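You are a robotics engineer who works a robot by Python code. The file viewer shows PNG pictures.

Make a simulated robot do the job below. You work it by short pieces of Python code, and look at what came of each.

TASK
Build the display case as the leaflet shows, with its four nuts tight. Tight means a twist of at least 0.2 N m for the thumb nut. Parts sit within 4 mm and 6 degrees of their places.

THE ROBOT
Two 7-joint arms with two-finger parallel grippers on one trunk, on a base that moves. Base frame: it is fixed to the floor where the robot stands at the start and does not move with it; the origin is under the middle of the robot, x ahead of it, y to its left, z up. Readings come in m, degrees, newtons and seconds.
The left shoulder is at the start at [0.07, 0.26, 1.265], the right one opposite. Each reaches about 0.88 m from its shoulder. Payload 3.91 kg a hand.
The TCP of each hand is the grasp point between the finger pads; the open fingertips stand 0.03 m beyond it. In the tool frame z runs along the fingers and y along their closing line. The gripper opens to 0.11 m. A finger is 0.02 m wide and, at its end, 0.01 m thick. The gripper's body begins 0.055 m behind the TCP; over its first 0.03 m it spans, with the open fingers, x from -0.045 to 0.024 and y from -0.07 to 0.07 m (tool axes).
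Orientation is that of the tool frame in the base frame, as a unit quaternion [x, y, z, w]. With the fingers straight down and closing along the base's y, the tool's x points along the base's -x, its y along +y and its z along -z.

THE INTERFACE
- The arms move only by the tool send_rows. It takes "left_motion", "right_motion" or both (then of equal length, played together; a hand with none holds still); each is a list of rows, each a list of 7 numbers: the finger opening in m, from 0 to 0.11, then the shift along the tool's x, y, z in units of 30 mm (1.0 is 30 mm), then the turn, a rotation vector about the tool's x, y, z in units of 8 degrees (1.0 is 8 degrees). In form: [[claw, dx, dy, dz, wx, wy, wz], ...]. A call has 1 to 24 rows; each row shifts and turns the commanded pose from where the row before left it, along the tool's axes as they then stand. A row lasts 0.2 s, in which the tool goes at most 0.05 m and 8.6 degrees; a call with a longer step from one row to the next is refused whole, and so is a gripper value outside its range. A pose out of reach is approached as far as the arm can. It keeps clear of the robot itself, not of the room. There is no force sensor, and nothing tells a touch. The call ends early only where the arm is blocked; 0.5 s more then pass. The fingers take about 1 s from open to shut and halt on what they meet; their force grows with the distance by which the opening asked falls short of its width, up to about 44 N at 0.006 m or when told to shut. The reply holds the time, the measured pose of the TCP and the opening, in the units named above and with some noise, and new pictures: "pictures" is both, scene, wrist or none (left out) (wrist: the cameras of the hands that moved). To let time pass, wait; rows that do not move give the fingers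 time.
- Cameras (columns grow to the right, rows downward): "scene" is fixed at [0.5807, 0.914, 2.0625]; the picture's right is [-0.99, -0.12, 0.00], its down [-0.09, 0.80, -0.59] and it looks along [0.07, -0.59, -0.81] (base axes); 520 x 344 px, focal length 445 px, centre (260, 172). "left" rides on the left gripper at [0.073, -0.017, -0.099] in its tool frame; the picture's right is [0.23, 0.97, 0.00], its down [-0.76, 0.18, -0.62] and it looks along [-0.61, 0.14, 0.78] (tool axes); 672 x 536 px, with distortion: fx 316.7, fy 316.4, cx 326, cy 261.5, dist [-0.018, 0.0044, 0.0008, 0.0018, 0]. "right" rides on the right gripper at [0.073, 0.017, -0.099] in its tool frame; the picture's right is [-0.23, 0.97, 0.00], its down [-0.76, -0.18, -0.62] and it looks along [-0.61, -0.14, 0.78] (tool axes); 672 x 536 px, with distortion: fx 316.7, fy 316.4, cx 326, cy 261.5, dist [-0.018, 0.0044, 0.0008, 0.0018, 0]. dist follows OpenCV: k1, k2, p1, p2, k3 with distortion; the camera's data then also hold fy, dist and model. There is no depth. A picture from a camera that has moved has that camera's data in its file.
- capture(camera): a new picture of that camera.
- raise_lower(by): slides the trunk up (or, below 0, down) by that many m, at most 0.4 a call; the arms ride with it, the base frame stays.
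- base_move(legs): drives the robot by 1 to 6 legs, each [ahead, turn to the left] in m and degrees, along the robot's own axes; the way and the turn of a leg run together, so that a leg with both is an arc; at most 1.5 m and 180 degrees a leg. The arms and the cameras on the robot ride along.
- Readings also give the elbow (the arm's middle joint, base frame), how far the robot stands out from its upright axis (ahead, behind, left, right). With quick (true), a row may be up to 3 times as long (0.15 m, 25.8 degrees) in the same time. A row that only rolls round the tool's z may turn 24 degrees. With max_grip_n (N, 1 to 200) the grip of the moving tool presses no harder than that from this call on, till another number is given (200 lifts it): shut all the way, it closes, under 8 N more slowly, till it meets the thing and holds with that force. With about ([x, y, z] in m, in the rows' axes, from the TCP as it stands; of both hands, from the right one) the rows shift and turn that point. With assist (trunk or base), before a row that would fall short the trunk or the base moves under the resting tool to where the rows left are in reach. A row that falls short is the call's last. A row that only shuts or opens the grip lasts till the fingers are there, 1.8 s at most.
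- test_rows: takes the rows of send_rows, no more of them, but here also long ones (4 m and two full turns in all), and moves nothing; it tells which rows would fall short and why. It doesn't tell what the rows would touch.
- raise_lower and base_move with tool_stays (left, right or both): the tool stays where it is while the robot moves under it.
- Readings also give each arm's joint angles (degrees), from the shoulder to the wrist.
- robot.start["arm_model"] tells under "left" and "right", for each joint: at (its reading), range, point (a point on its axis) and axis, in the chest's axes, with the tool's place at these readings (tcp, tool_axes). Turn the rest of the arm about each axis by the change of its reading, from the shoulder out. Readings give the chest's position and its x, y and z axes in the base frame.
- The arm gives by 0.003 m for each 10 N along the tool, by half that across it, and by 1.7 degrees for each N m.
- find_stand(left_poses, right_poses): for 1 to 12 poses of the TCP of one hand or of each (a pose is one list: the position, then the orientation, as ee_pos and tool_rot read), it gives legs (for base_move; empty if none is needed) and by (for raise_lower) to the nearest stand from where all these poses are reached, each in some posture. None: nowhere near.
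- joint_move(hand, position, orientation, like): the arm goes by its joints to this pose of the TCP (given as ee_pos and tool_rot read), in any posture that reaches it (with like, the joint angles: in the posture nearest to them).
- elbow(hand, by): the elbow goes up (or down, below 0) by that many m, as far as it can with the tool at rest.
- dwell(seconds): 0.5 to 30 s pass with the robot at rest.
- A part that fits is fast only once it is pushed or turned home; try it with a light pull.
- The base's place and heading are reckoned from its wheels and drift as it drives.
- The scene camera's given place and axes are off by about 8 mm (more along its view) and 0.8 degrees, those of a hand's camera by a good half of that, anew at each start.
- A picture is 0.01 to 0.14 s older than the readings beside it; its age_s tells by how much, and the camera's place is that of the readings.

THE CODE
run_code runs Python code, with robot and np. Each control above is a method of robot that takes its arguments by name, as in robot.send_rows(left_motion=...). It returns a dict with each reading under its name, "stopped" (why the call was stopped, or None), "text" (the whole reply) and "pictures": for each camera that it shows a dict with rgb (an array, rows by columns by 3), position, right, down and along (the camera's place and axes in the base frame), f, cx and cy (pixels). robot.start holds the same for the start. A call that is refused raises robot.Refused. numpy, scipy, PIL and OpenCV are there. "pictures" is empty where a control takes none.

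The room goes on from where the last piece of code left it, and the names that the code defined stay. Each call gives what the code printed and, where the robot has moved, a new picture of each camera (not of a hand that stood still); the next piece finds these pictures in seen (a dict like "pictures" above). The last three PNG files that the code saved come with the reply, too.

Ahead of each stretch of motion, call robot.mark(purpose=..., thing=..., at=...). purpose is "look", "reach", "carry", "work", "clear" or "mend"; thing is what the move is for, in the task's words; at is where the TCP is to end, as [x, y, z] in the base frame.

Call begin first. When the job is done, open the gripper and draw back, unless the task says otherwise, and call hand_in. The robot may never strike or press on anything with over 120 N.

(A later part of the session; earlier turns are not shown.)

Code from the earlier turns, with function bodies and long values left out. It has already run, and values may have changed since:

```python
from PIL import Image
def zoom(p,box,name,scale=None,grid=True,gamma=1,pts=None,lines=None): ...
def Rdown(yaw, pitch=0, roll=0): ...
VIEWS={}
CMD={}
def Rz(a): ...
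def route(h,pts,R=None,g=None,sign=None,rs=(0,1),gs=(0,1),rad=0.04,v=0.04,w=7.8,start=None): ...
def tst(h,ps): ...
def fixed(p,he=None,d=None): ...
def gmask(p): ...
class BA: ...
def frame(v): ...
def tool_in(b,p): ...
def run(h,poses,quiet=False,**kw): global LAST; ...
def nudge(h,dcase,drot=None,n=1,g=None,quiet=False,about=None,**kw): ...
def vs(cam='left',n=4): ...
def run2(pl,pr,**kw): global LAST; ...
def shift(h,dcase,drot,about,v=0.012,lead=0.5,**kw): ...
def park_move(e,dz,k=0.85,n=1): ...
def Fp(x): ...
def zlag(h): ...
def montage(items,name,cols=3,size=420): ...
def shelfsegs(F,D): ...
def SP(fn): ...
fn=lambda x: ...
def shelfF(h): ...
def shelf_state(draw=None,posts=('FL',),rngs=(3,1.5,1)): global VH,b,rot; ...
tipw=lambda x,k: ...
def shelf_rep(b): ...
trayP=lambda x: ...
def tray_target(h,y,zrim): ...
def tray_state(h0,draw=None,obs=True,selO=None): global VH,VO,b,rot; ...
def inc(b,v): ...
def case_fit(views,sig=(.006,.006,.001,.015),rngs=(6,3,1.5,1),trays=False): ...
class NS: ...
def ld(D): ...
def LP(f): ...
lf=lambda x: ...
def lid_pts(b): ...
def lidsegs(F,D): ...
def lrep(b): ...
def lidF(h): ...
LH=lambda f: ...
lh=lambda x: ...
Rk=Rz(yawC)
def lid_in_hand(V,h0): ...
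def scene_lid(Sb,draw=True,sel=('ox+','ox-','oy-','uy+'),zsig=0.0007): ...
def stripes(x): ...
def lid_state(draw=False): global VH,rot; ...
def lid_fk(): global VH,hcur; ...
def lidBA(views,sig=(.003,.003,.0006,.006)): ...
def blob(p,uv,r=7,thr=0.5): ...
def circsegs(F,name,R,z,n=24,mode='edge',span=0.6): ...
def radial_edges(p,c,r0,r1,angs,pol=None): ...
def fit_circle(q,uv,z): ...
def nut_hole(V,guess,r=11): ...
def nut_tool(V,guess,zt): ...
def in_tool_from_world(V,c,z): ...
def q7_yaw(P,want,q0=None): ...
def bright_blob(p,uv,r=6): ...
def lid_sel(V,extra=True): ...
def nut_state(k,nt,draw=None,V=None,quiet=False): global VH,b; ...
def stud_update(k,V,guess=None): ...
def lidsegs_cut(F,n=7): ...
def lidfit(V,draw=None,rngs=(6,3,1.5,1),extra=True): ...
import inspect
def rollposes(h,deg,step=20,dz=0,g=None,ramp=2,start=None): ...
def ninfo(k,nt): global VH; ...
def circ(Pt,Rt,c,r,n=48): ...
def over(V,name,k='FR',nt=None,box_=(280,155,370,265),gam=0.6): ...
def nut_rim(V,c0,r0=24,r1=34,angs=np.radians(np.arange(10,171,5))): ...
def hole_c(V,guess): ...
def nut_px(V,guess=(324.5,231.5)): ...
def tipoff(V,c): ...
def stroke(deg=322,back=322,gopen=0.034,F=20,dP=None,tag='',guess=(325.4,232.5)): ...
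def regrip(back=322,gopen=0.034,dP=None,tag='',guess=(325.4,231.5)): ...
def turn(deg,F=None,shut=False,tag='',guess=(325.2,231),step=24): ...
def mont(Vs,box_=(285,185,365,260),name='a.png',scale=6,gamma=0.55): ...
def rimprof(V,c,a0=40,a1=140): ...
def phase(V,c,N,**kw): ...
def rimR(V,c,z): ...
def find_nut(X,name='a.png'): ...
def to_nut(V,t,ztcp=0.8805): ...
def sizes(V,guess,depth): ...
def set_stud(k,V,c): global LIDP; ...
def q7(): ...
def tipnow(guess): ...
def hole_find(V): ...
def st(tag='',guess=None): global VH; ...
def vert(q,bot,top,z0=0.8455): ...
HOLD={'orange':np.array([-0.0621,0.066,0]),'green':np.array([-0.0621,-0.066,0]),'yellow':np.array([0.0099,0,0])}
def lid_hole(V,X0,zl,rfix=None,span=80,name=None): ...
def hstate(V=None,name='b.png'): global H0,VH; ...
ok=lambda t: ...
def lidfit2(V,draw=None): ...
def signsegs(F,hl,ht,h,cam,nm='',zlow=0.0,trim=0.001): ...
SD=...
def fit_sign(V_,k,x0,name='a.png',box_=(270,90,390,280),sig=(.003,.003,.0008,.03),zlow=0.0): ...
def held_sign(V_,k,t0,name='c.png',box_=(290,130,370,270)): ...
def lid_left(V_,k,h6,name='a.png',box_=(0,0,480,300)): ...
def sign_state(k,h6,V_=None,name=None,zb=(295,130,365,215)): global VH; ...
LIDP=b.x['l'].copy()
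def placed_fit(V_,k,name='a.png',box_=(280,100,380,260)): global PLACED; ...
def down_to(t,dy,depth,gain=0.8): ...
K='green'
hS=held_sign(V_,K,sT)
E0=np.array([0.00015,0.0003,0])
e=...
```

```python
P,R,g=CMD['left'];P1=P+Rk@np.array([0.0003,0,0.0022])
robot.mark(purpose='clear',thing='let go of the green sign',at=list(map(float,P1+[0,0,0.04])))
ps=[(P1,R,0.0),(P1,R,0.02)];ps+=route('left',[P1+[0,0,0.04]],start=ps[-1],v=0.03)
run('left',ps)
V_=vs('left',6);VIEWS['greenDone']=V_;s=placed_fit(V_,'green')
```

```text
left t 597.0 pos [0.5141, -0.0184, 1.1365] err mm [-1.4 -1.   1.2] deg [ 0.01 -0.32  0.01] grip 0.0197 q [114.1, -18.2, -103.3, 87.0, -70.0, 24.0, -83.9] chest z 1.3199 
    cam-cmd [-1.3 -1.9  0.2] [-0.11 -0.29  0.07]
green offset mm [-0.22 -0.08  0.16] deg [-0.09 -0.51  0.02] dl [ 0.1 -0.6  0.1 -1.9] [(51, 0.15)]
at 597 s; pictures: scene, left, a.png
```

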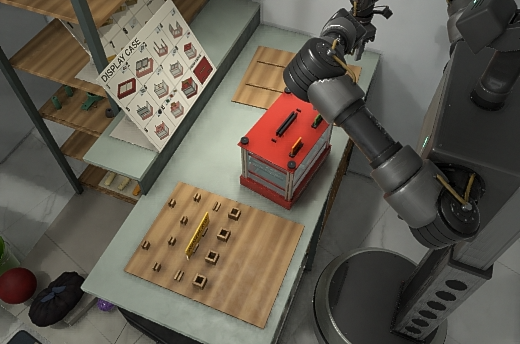

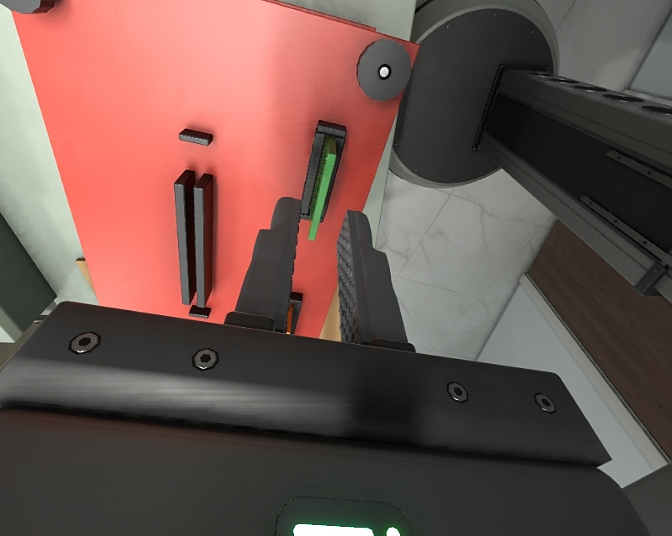

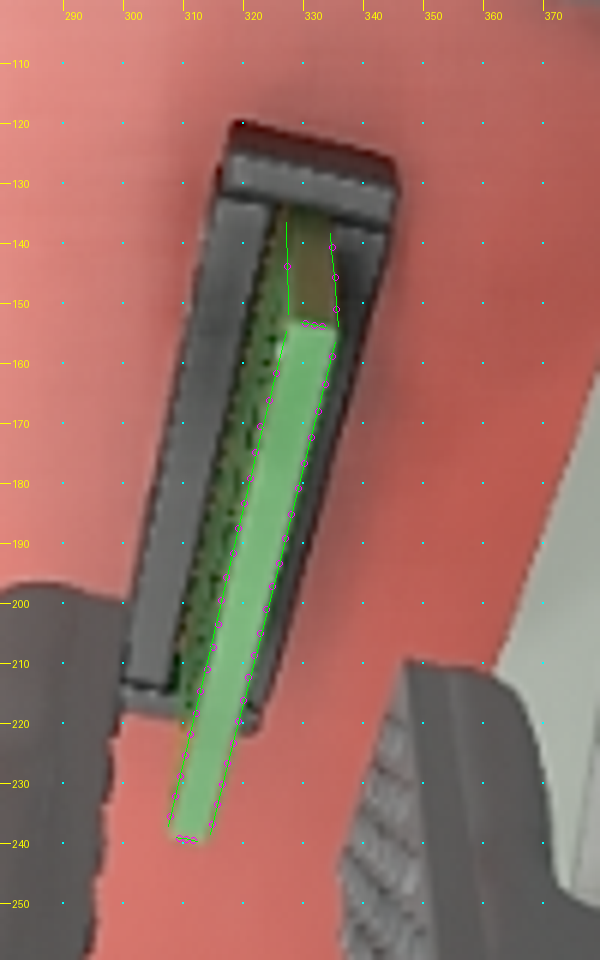

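```python
Y0=np.array([0.8360,0.3198,0.8455]);P,R,g=CMD['left']
ps=route('left',[P+[0.02,0.015,0.012],np.r_[Y0[:2]+[-0.04,-0.045],1.135],np.r_[Y0[:2],1.0],np.r_[Y0[:2],0.96]],R=Rdown(74.8),g=0.022,rs=(0.1,0.7),rad=0.07)
tx=tst('left',ps);assert 'every row' in tx
robot.mark(purpose='reach',thing='yellow sign',at=[float(Y0[0]),float(Y0[1]),0.905])
run('left',ps)
V_=vs('left',6);VIEWS['yellow0']=V_;V_['name']='yellow0'
b=BA();V0=VIEWS['signsL0'];b.view(V0);b.view(V_);b.par('o',[Y0[0],Y0[1],0.846,np.radians(74.8)],[.003,.003,.001,.03]);b.par('d',SD['yellow'],[.001,.0005,.002])
for W_ in (V0,V_):
    W_['mask']=gmask(W_);b.add(W_,lambda x,W_=W_:signsegs(frame(x['o']),*x['d'],fixed(W_)['position'])+[('bl',frame(x['o'])([-x['d'][0]+.002,(1 if W_ is V0 else -1)*x['d'][1],0]),frame(x['o'])([-x['d'][0]+.018,(1 if W_ is V0 else -1)*x['d'][1],0]),'edge')])
b.fit((4,2,1.5,1));b.report(['o','d']);b.draw(V0,(70,0,190,230),'a.png');b.draw(V_,(280,0,400,310),'b.png')
Pt,Rt=tool_in(b,V_);o=b.x['o'].copy();t=(o[:3]-Pt)@Rt;dy=(np.degrees(o[3]-np.arctan2(-Rt[1,0],-Rt[0,0]))+90)%180-90;print((t*1000).round(1),dy)
```

```text
17 every row is in reach
left t 600.9 pos [0.8344, 0.3226, 0.9631] err mm [-1.6  2.8  3.1] deg [-0.   -0.   -0.07] grip 0.0218 q [94.0, 21.7, -124.9, 64.4, -60.7, 17.3, -133.6] chest z 1.3201 
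    cam-cmd [-3.1  1.   2.3] [-0.06  0.01  0.04]
o [ 835.72  320.17  845.87 1303.56] +- [0.6  0.63 0.9  2.3 ]
d [69.72  1.88 59.22] +- [0.31 0.07 0.51]
[('signsL0', 91, 0.12), ('yellow0', 55, 0.27)]
[  0.2  -2.2 116.8] -0.14774684804507388
at 601 s; pictures: scene, left, a.png, b.png
```

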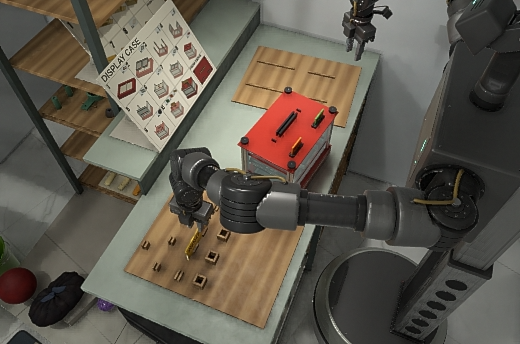

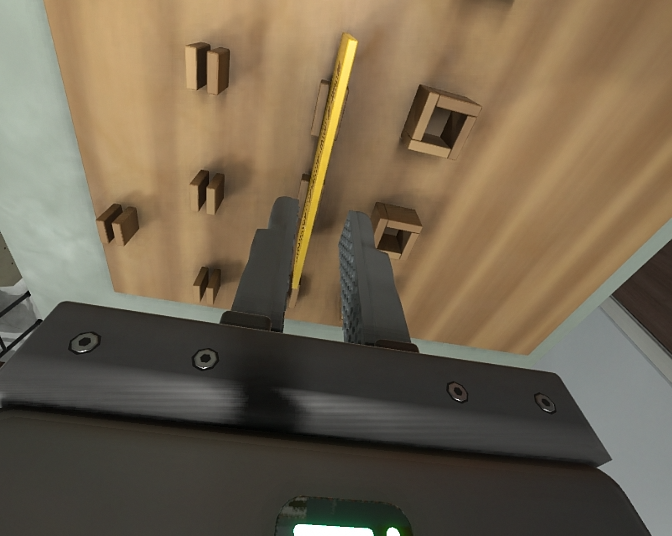

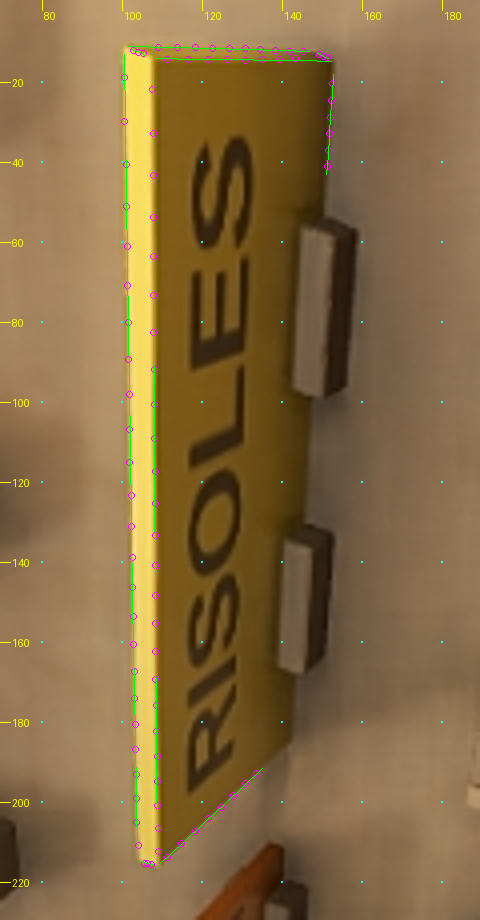

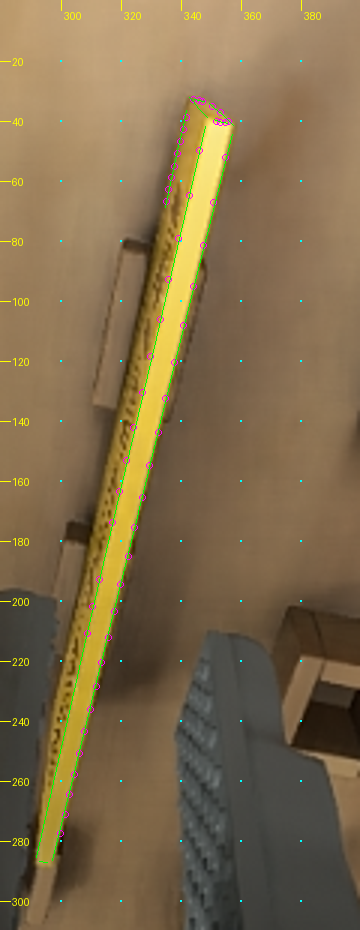

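```python
SD['yellow']=np.array([0.0699,0.002,0.0595])
down_to(t,dy,0.0595,gain=0.6)
V_=vs('left',5);o,t,dy=fit_sign(V_,'yellow',o,box_=(270,0,410,330))
if abs(t[0])<0.004 and abs(t[1])<0.004 and abs(t[2]-0.0595)<0.004:
    P,R,g=CMD['left'];P1=P+R@np.array([t[0]*0.7,t[1]*0.9,0.5*(t[2]-0.0595)]);R1=Rz(dy*0.5)@R
    run('left',[(P1,R1,0.015),(P1,R1,0.0)],max_grip_n=200)
    V_=vs('left',6);VIEWS['yellowHeld0']=V_;o,t,dy=fit_sign(V_,'yellow',o,name='b.png',box_=(280,10,400,260))
```

```text
foot in tool [-0.3   1.02 57.61] yaw -0.42 world [0.836  0.3202 0.8457] [(40, 0.39)]
left t 603.8 pos [0.8353, 0.3212, 0.9041] err mm [-1.1  1.4  0.5] deg [ 0.07 -0.09  0.22] grip 0.0028 q [87.4, 19.2, -126.4, 57.3, -56.1, 16.9, -135.6] chest z 1.3204 
    cam-cmd [-1.4  0.7  0.6] [-0.12 -0.08  0.4 ]
foot in tool [ 0.1   0.73 58.44] yaw 0.59 world [0.8345 0.3208 0.8457] [(21, 0.35)]
at 604 s; pictures: scene, left, a.png, b.png
```

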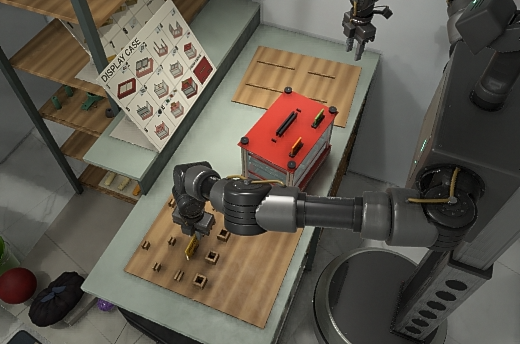

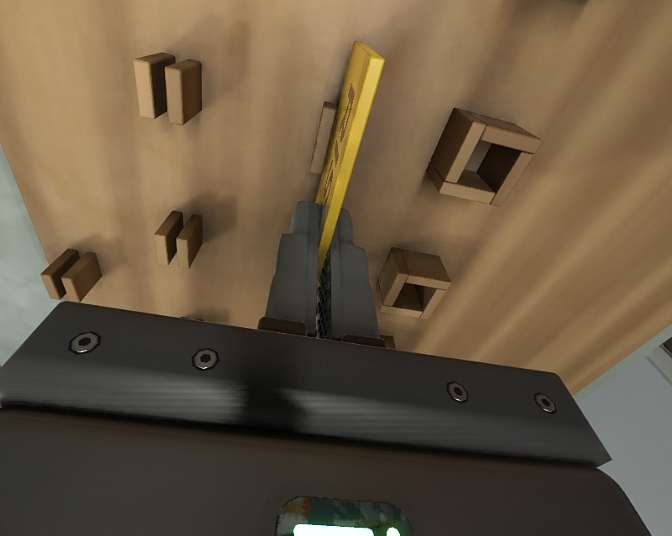

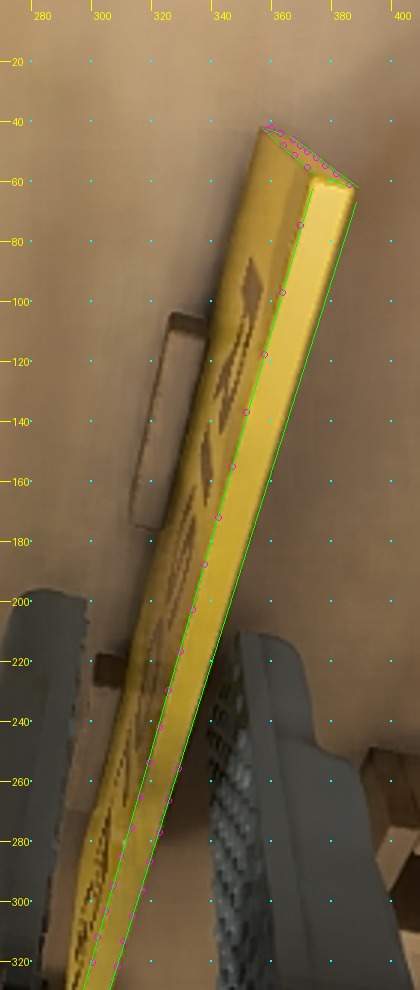

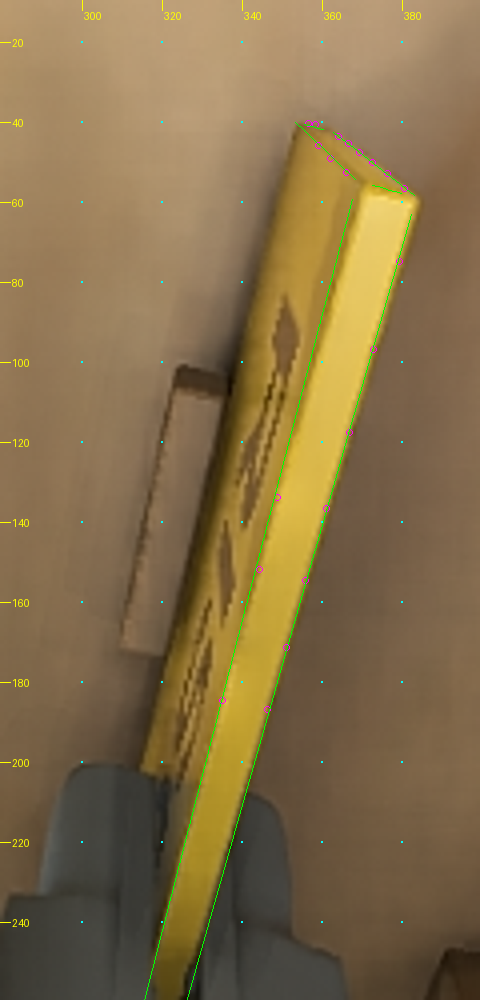

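```python
sT=np.array([0.0001,0.0001,0.0586]);K='yellow';F=frame(LIDP);yawL=np.degrees(LIDP[3])-0.1
P,R,g=CMD['left'];T=F(HOLD[K])+[0,0,0.033+sT[2]]
ps=route('left',[P+[0,0,0.09],np.r_[P[:2]+[-0.04,-0.05],1.16],T+[0.01,0.015,0.02],T],R=Rdown(yawL+90),rs=(0.25,0.85),rad=0.05,v=0.034)
tx=tst('left',ps);assert 'every row' in tx
robot.mark(purpose='carry',thing='yellow sign to the centre holder',at=list(map(float,T-[0,0,0.033])))
run('left',ps)
V_=vs('left',6);VIEWS['yellowHover']=V_;hS=held_sign(V_,K,sT,box_=(300,10,410,240));zoom(V_,(310,0,420,130),'a.png',scale=8,gamma=0.7)
```

```text
20 every row is in reach
left t 608.1 pos [0.6083, 0.0091, 1.1451] err mm [0.3 0.5 4.4] deg [0.19 0.12 0.23] grip 0.0028 q [114.0, -12.5, -109.5, 78.1, -70.4, 28.0, -98.8] chest z 1.3199 
    cam-cmd [-0.5 -0.2  4.2] [0.1  0.14 0.3 ]
h [ 0.26  0.18 58.64 -0.24  2.77 -0.63] +- [0.08 0.14 0.39 1.93 1.65 2.28]
[('tool', 89, 0.17)]
at 608 s; pictures: scene, left, c.png, a.png
```

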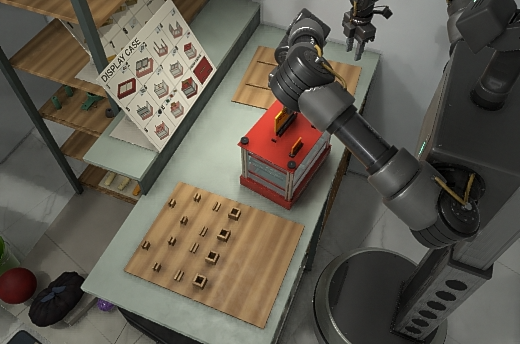

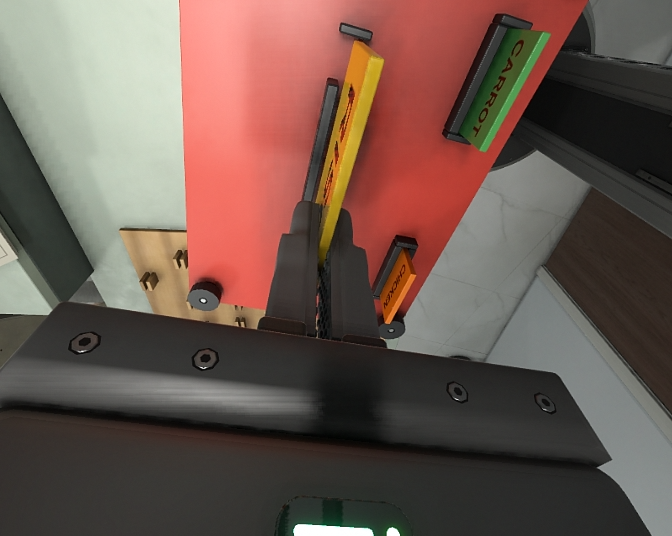

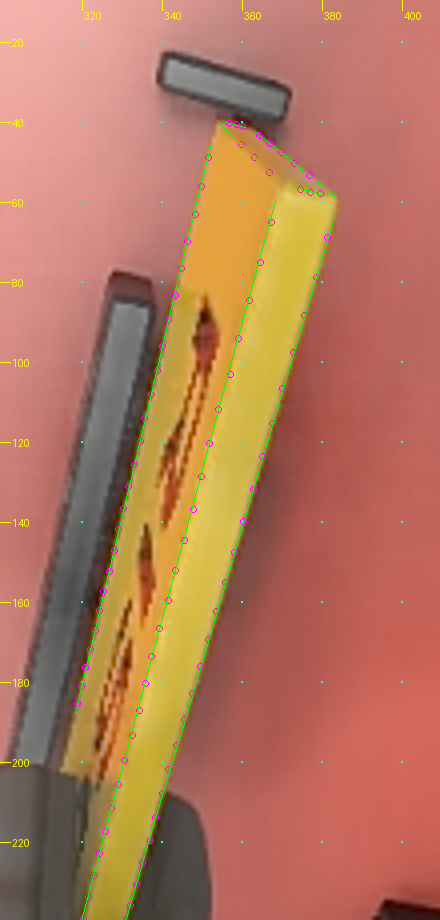

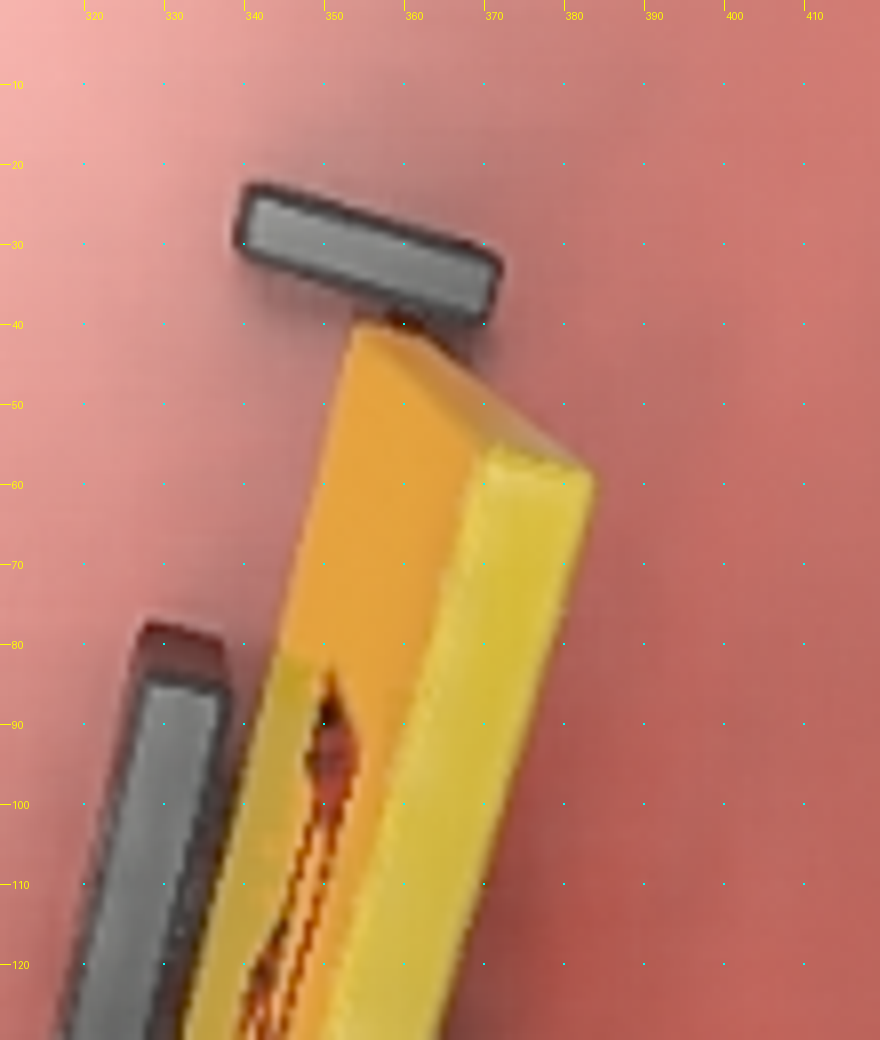

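```python
src=inspect.getsource(lid_left).replace("        return S\n","        if k=='yellow': S+=rectsegs(F,'e',d.wx,-d.ey-d.et/2,d.ew,d.et/2,d.eh,trim=0.001)\n        return S\n").replace("d.sh]),'edge'))\n        for s in(1,-1):\n            for i in range(4):","d.sh]),'edge'))\n        if k=='yellow': S=[s for s in S if s[0] not in('n','so')]\n        for s in(1,-1):\n            for i in range(4):")
exec(src)
b=lid_left(V_,K,hS,name='a.png',box_=(150,0,620,330));b.draw(V_,(300,10,400,150),'c.png',gamma=0.7)
e,dr=sign_state(K,hS,V_,zb=(320,10,400,110))
```

```text
foot - slot [-0.34 -0.35 38.14] rot [-0.05 -0.09  0.39] dl [ 0.2  0.2 -0.9 -2.4] lag -4.3 [(188, 0.15)]
at 608 s; pictures: a.png, c.png, b.png
```

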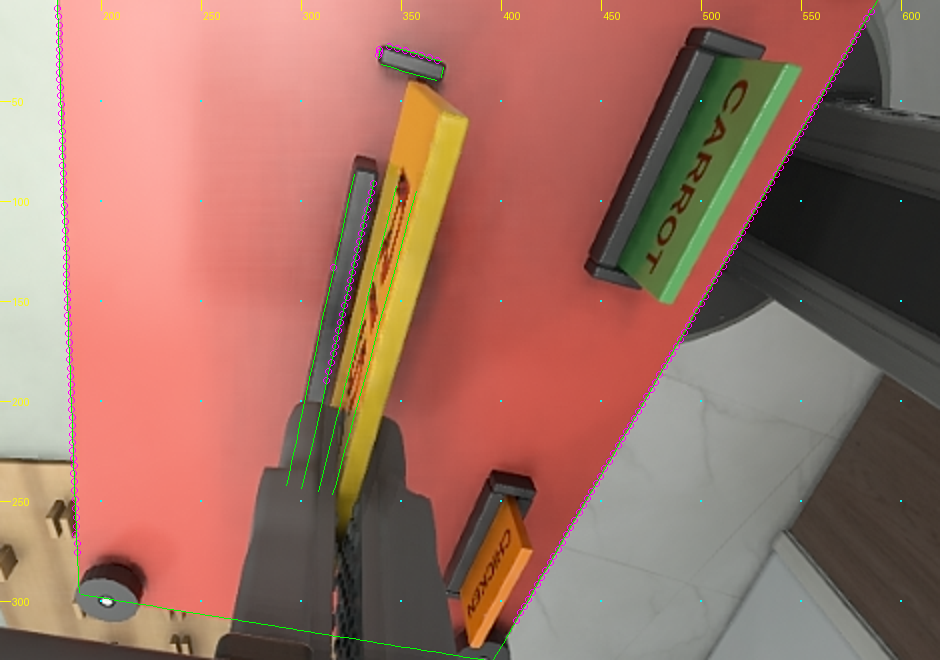

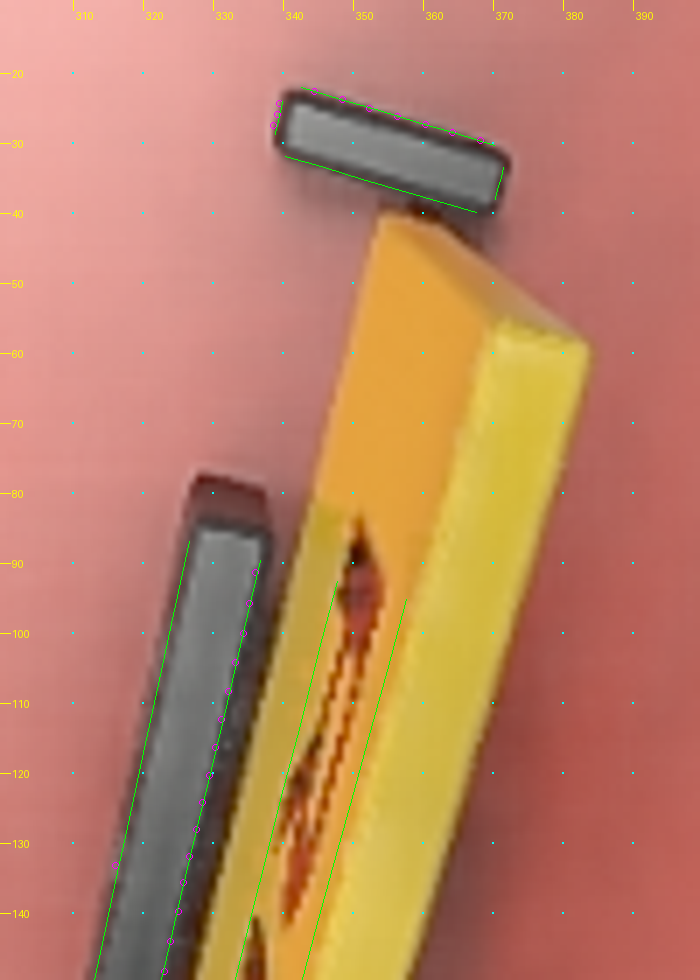

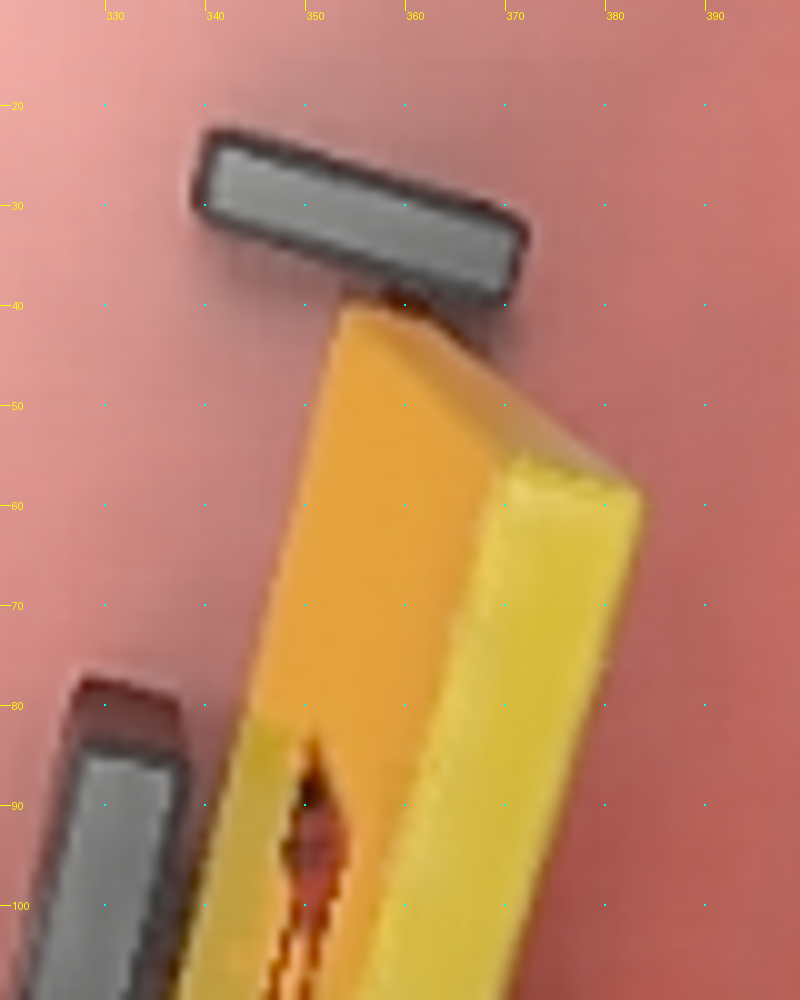

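```python
shift('left',[-0.8*e[0],-0.8*e[1],0.0255-e[2]],[0,0,-0.7*dr[2]],hS[:3],quiet=True)
e,dr=sign_state(K,hS,zb=(310,10,400,130))
```

```text
foot - slot [ 0.82 -0.93 22.24] rot [-0.06  0.27 -0.11] dl [ 0.1  0.1 -0.7 -2.7] lag -1.2 [(147, 0.14)]
at 609 s; pictures: scene, left, b.png
```

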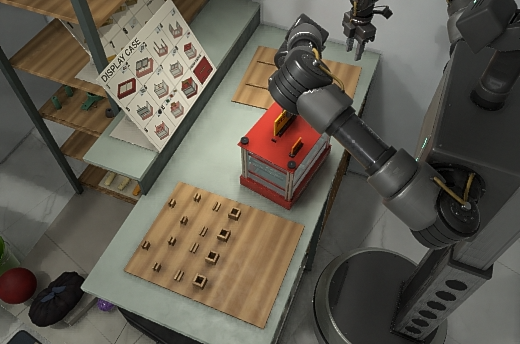

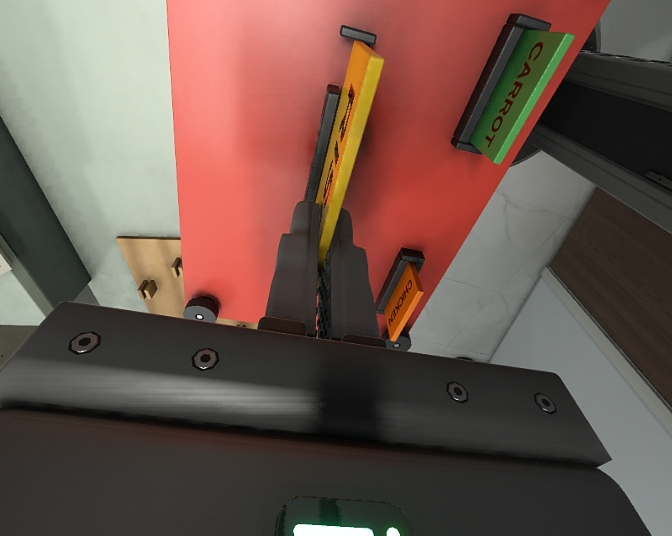

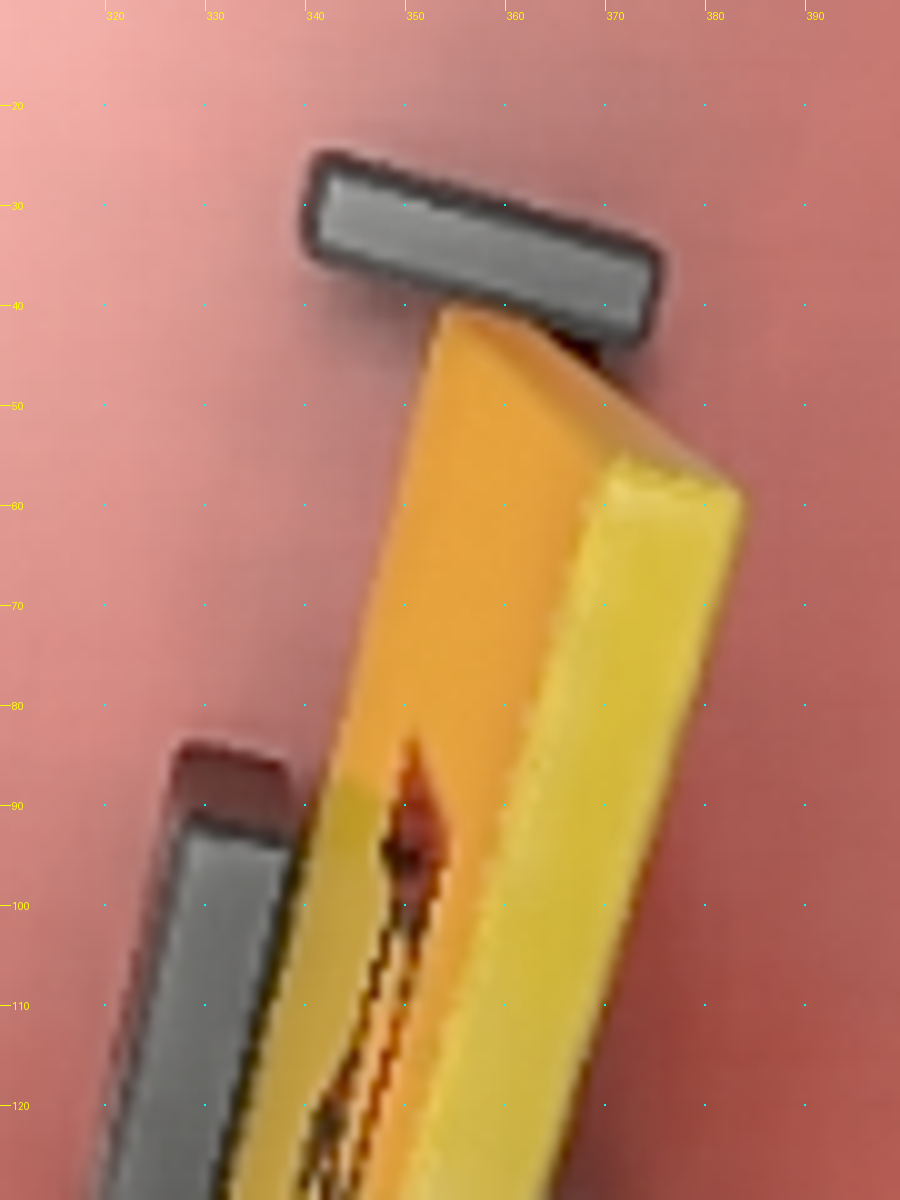

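```python
nudge('left',[-0.0005,0.0005,-0.0008],quiet=True);e,dr=sign_state(K,hS,zb=(310,10,400,130))
if abs(e[0])<0.00045 and abs(dr[2])<0.3:
    nudge('left',[-0.3*e[0],-0.3*e[1],0.0175-e[2]],n=1,quiet=True);e,dr=sign_state(K,hS,zb=(310,10,400,130))
```

```text
foot - slot [-0.67 -0.58 20.76] rot [-0.07 -0.11 -0.15] dl [ 0.4  0.5 -0.8 -2.6] lag -0.4 [(202, 0.19)]
at 610 s; pictures: scene, b.png
```

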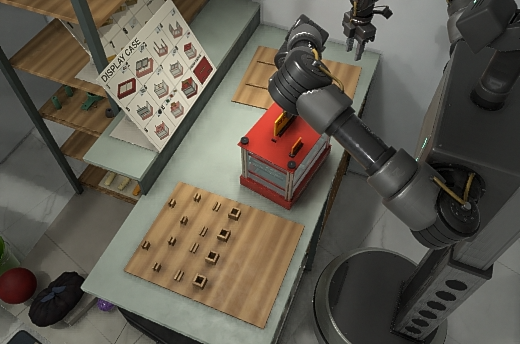

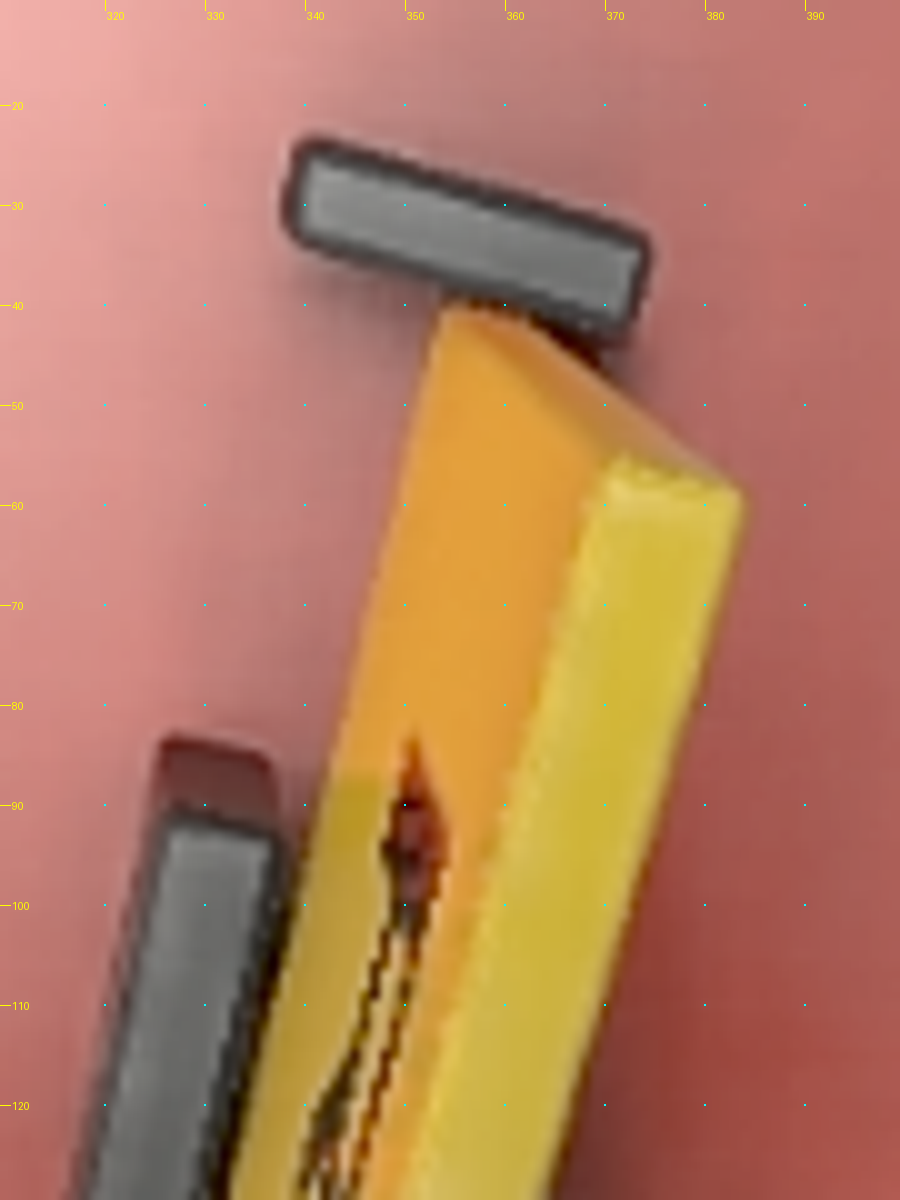

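```python
nudge('left',[0.0003,0.0003,-0.0022],quiet=True);e,dr=sign_state(K,hS,zb=(310,10,400,130))
```

```text
foot - slot [-0.71  0.1  18.23] rot [-0.07 -0.15 -0.12] dl [-0.3  0.3 -1.9 -1.7] lag 1.0 [(191, 0.19)]
at 610 s; pictures: scene, b.png
```

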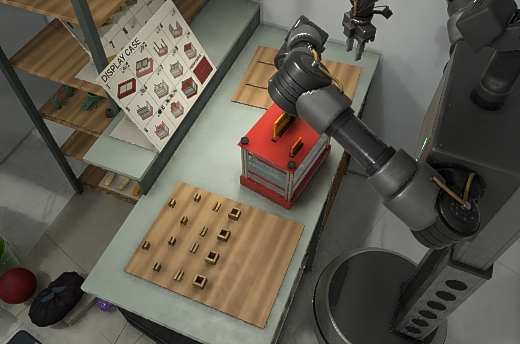

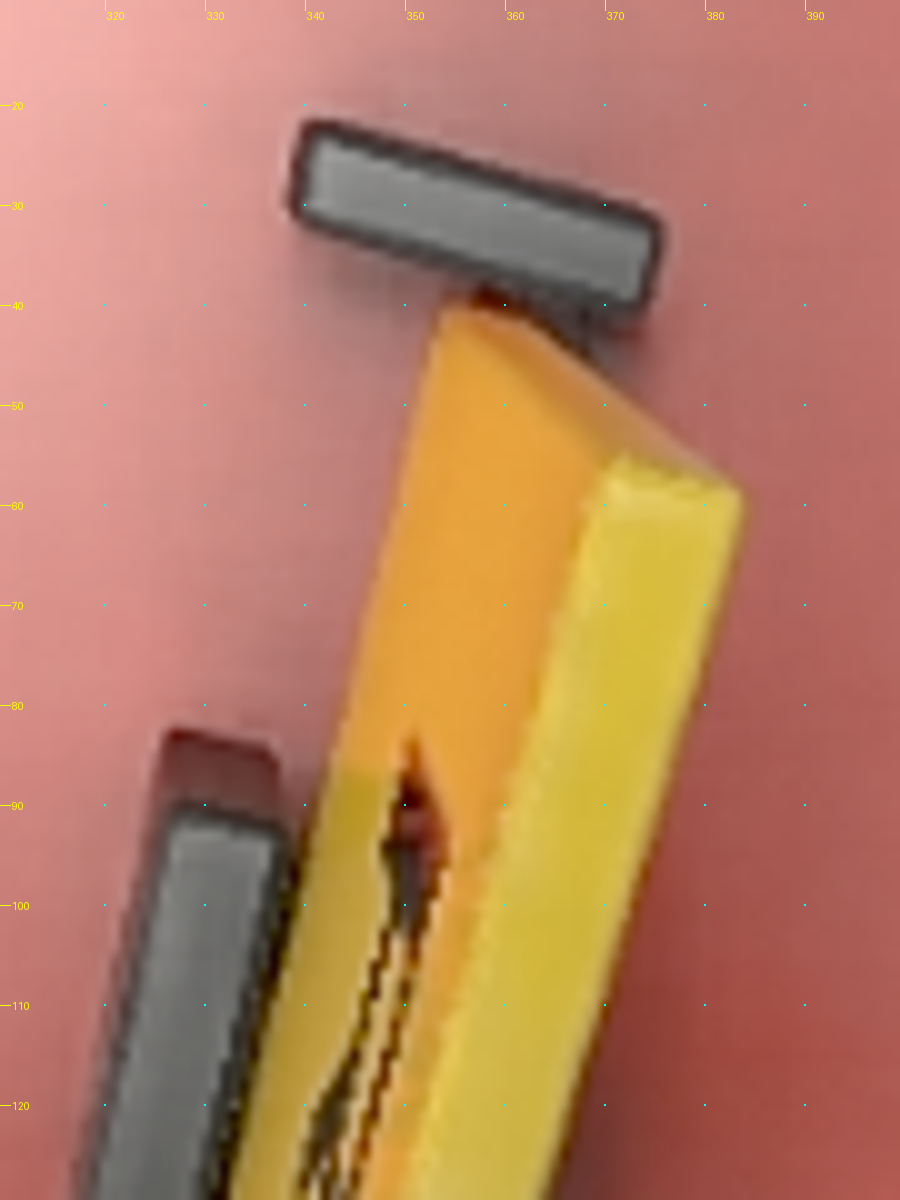

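```python
nudge('left',[0.0002,0,0.0115-e[2]],n=2,quiet=True);e,dr=sign_state(K,hS,zb=(310,10,400,130))
if e[2]<0.014 and abs(e[1])<0.0007:
    nudge('left',[0,-0.4*e[1],0.005-e[2]],n=2,quiet=True);e,dr=sign_state(K,hS,zb=(310,10,400,130))
```

```text
foot - slot [-0.23 -0.22 11.43] rot [-0.04 -0.15 -0.11] dl [ 0.6  0.1 -1.3 -3.6] lag 0.5 [(139, 0.17)]
foot - slot [-0.07 -0.42  5.08] rot [-0.   -0.06 -0.1 ] dl [ 0.3  0.3 -1.  -2.2] lag 0.0 [(145, 0.17)]
at 612 s; pictures: scene, left, b.png
```

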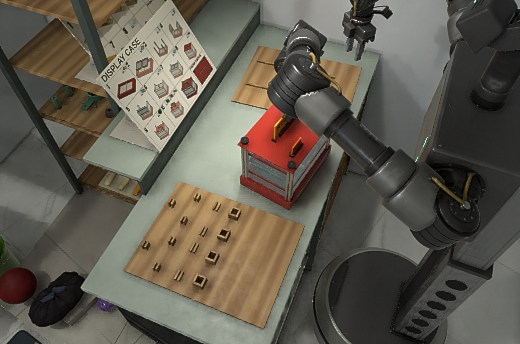

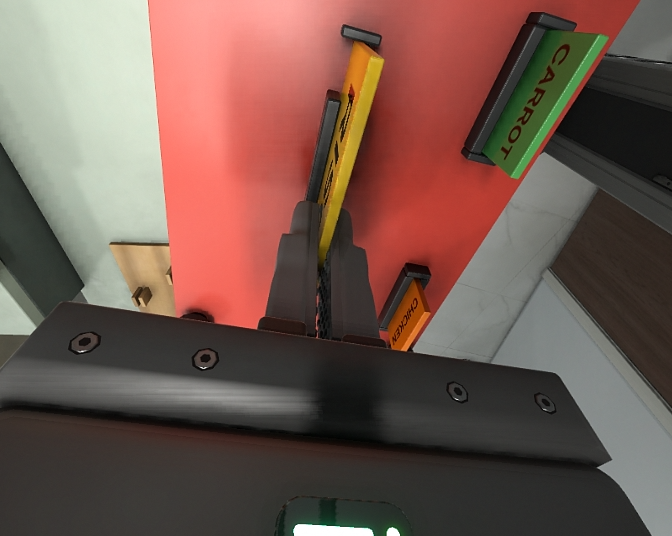

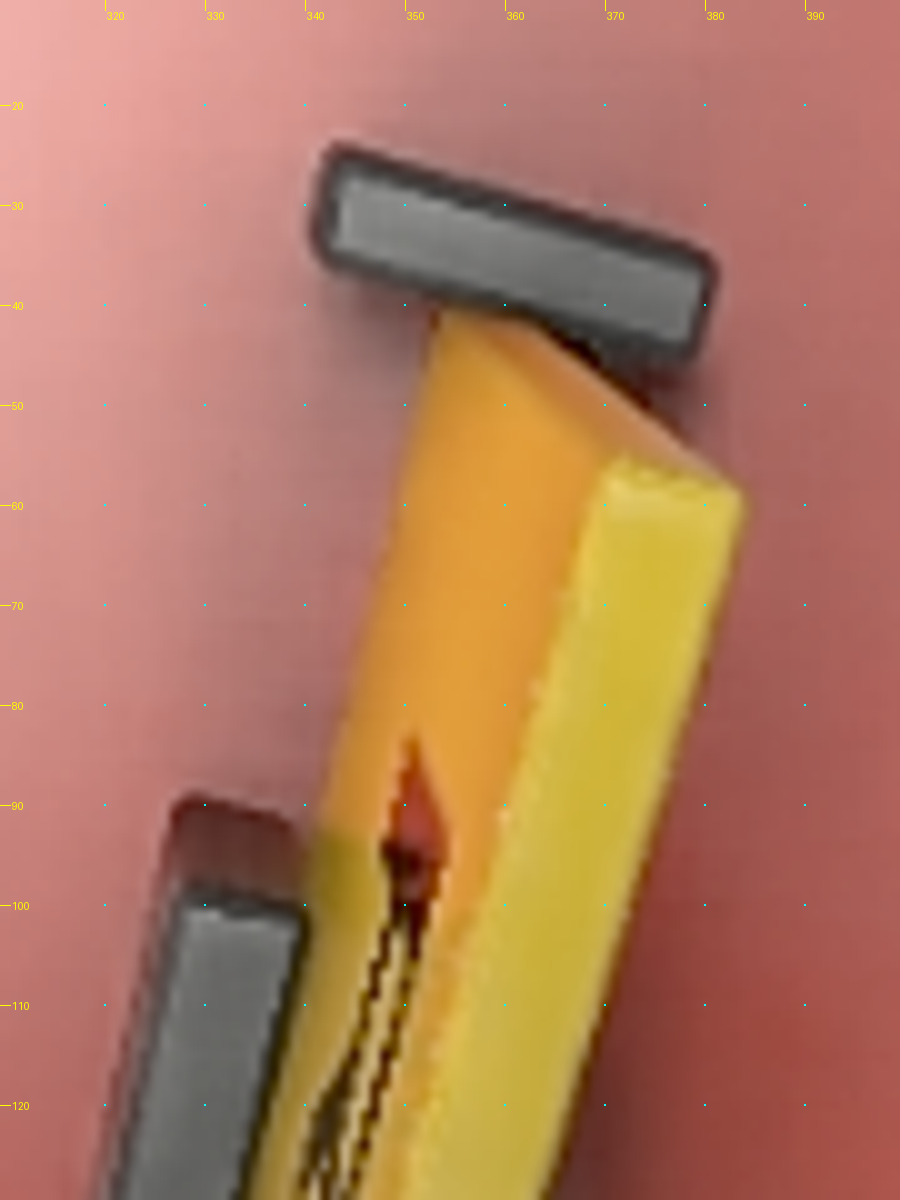

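```python
nudge('left',[0,0.0002,-e[2]-0.003],n=3,quiet=True);e,dr=sign_state(K,hS,zb=(310,10,400,130))
if abs(e[2])<0.0015:
    P,R,g=CMD['left'];P1=P+[0,0,0.0022]
    robot.mark(purpose='clear',thing='let go of the yellow sign',at=list(map(float,P1+[0,0,0.07])))
    ps=[(P1,R,0.0),(P1,R,0.024)];ps+=route('left',[P1+[0,0,0.07]],start=ps[-1],v=0.03)
    run('left',ps)
    V_=vs('left',6);VIEWS['yellowDone']=V_;s=placed_fit(V_,'yellow',box_=(260,0,420,330))
```

```text
foot - slot [-0.66  0.52 -0.2 ] rot [-0.13 -0.65 -0.07] dl [ 0.5 -0.6 -1.1 -2.7] lag -2.6 [(147, 0.14)]
left t 615.0 pos [0.6077, 0.0088, 1.177] err mm [-1.2 -0.9  1. ] deg [-0.07 -0.32 -0.  ] grip 0.0242 q [117.2, -12.2, -108.2, 77.7, -71.9, 30.7, -100.0] chest z 1.3211 
    cam-cmd [-1.4 -0.8 -0.3] [-0.16 -0.28  0.17]
yellow offset mm [-0.01  0.38  0.33] deg [-0.16 -0.69 -0.07] dl [ 0.2 -0.2 -0.5 -1.6] [(61, 0.18)]
at 615 s; pictures: scene, left, b.png, a.png
```

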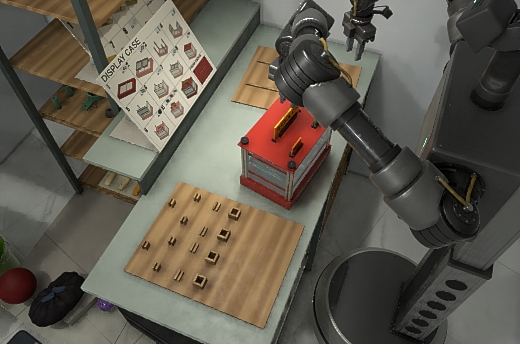

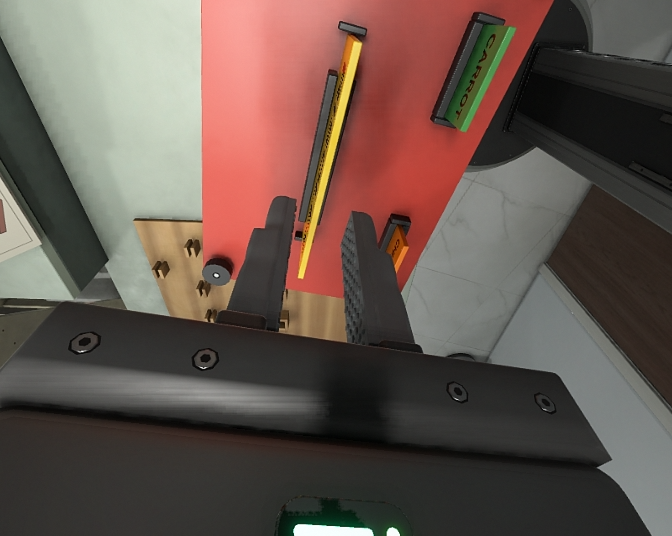

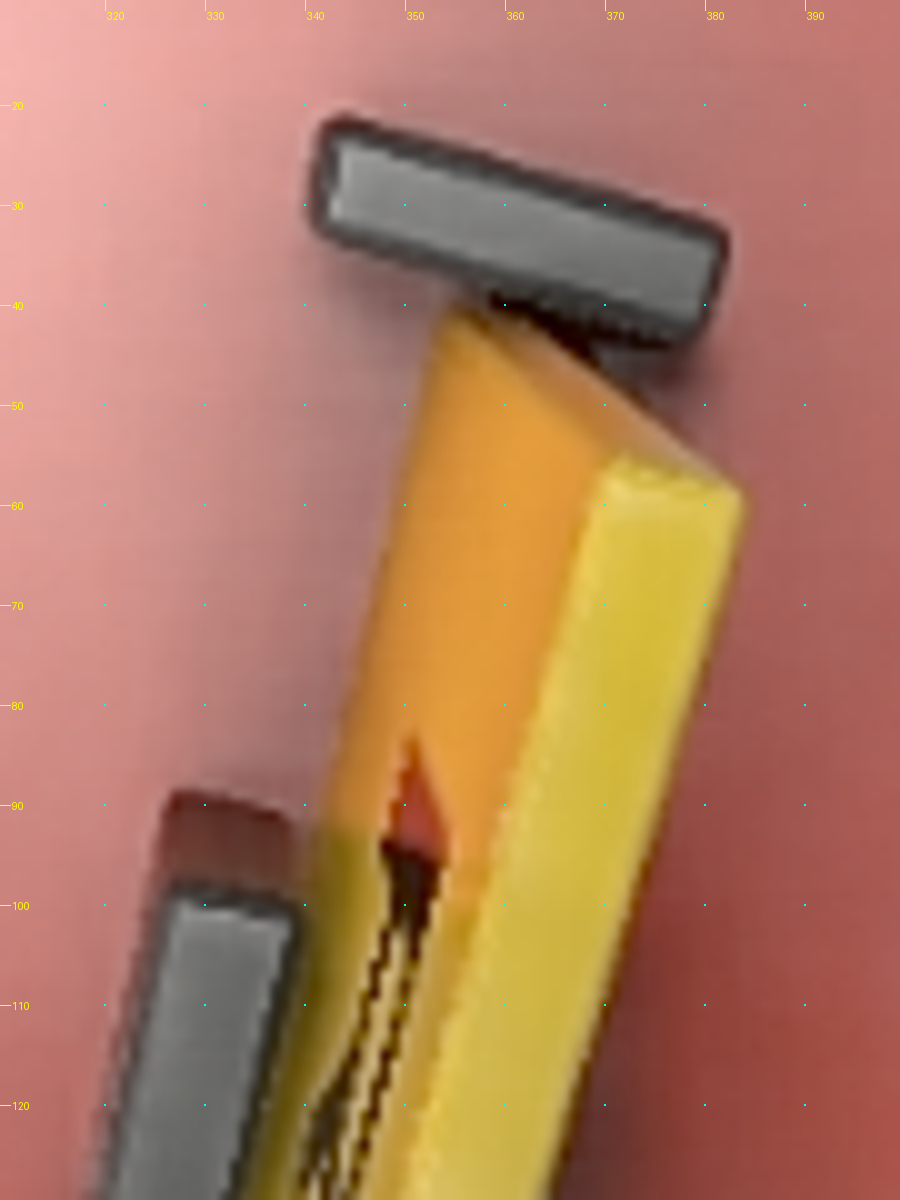

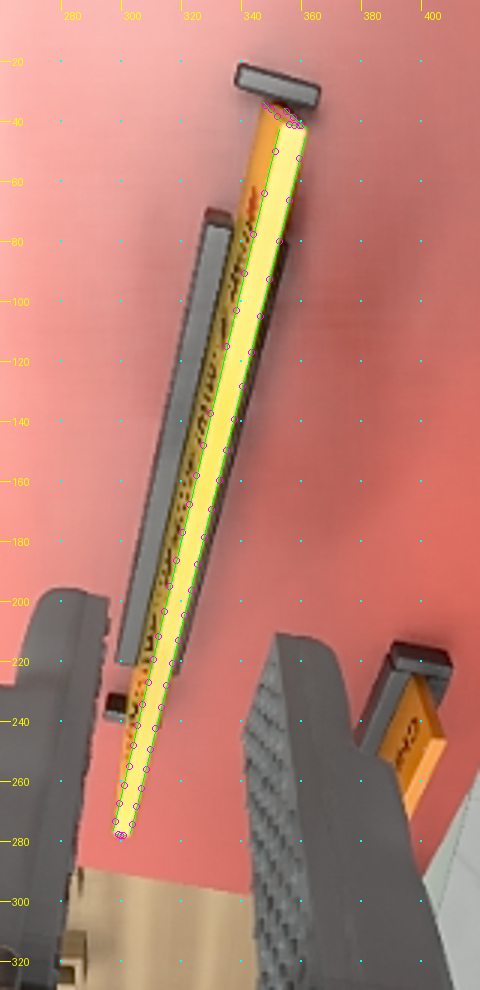

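```python
P,R,g=CMD['left'];T=np.array([0.62,0.40,1.21])
pl=route('left',[P+[0.005,0.03,0.025],T],g=0.09,gs=(0.2,0.9),rad=0.04)
Pr,Rr,gr=CMD['right'];pr=[(Pr,Rr,float(x)) for x in np.linspace(gr,0.09,len(pl)+1)[1:]]
tx=tst('left',pl);assert 'every row' in tx
robot.mark(purpose='clear',thing='draw back from the finished display case',at=list(map(float,T)))
run2(pl,pr)
S=vs('scene',10);zoom(S,(200,70,360,230),'a.png',scale=7,grid=False)
A=np.clip(VIEWS['S0']['rgb'],0,255).astype(np.uint8);B=np.clip(S['rgb'],0,255).astype(np.uint8)
Image.fromarray(np.vstack([A,B])).resize((1040,1376),Image.BICUBIC).save('b.png')
```

```text
12 every row is in reach
left t 617.8 pos [0.6205, 0.4022, 1.2101] err mm [0.5 2.2 0.1] deg [-0.13 -0.22 -0.  ] grip 0.0895 q [136.0, 46.2, -120.0, 130.4, -74.0, 26.3, -111.1] chest z 1.3208 
right t 617.8 pos [0.4182, -0.2716, 1.1415] err mm [-1.8 -1.6  1.5] deg [0.33 0.1  0.16] grip 0.0897 q [130.0, 59.6, -125.2, 130.0, -78.0, 15.2, 106.9] chest z 1.3208
at 618 s; pictures: scene, right, left, a.png, b.png
```

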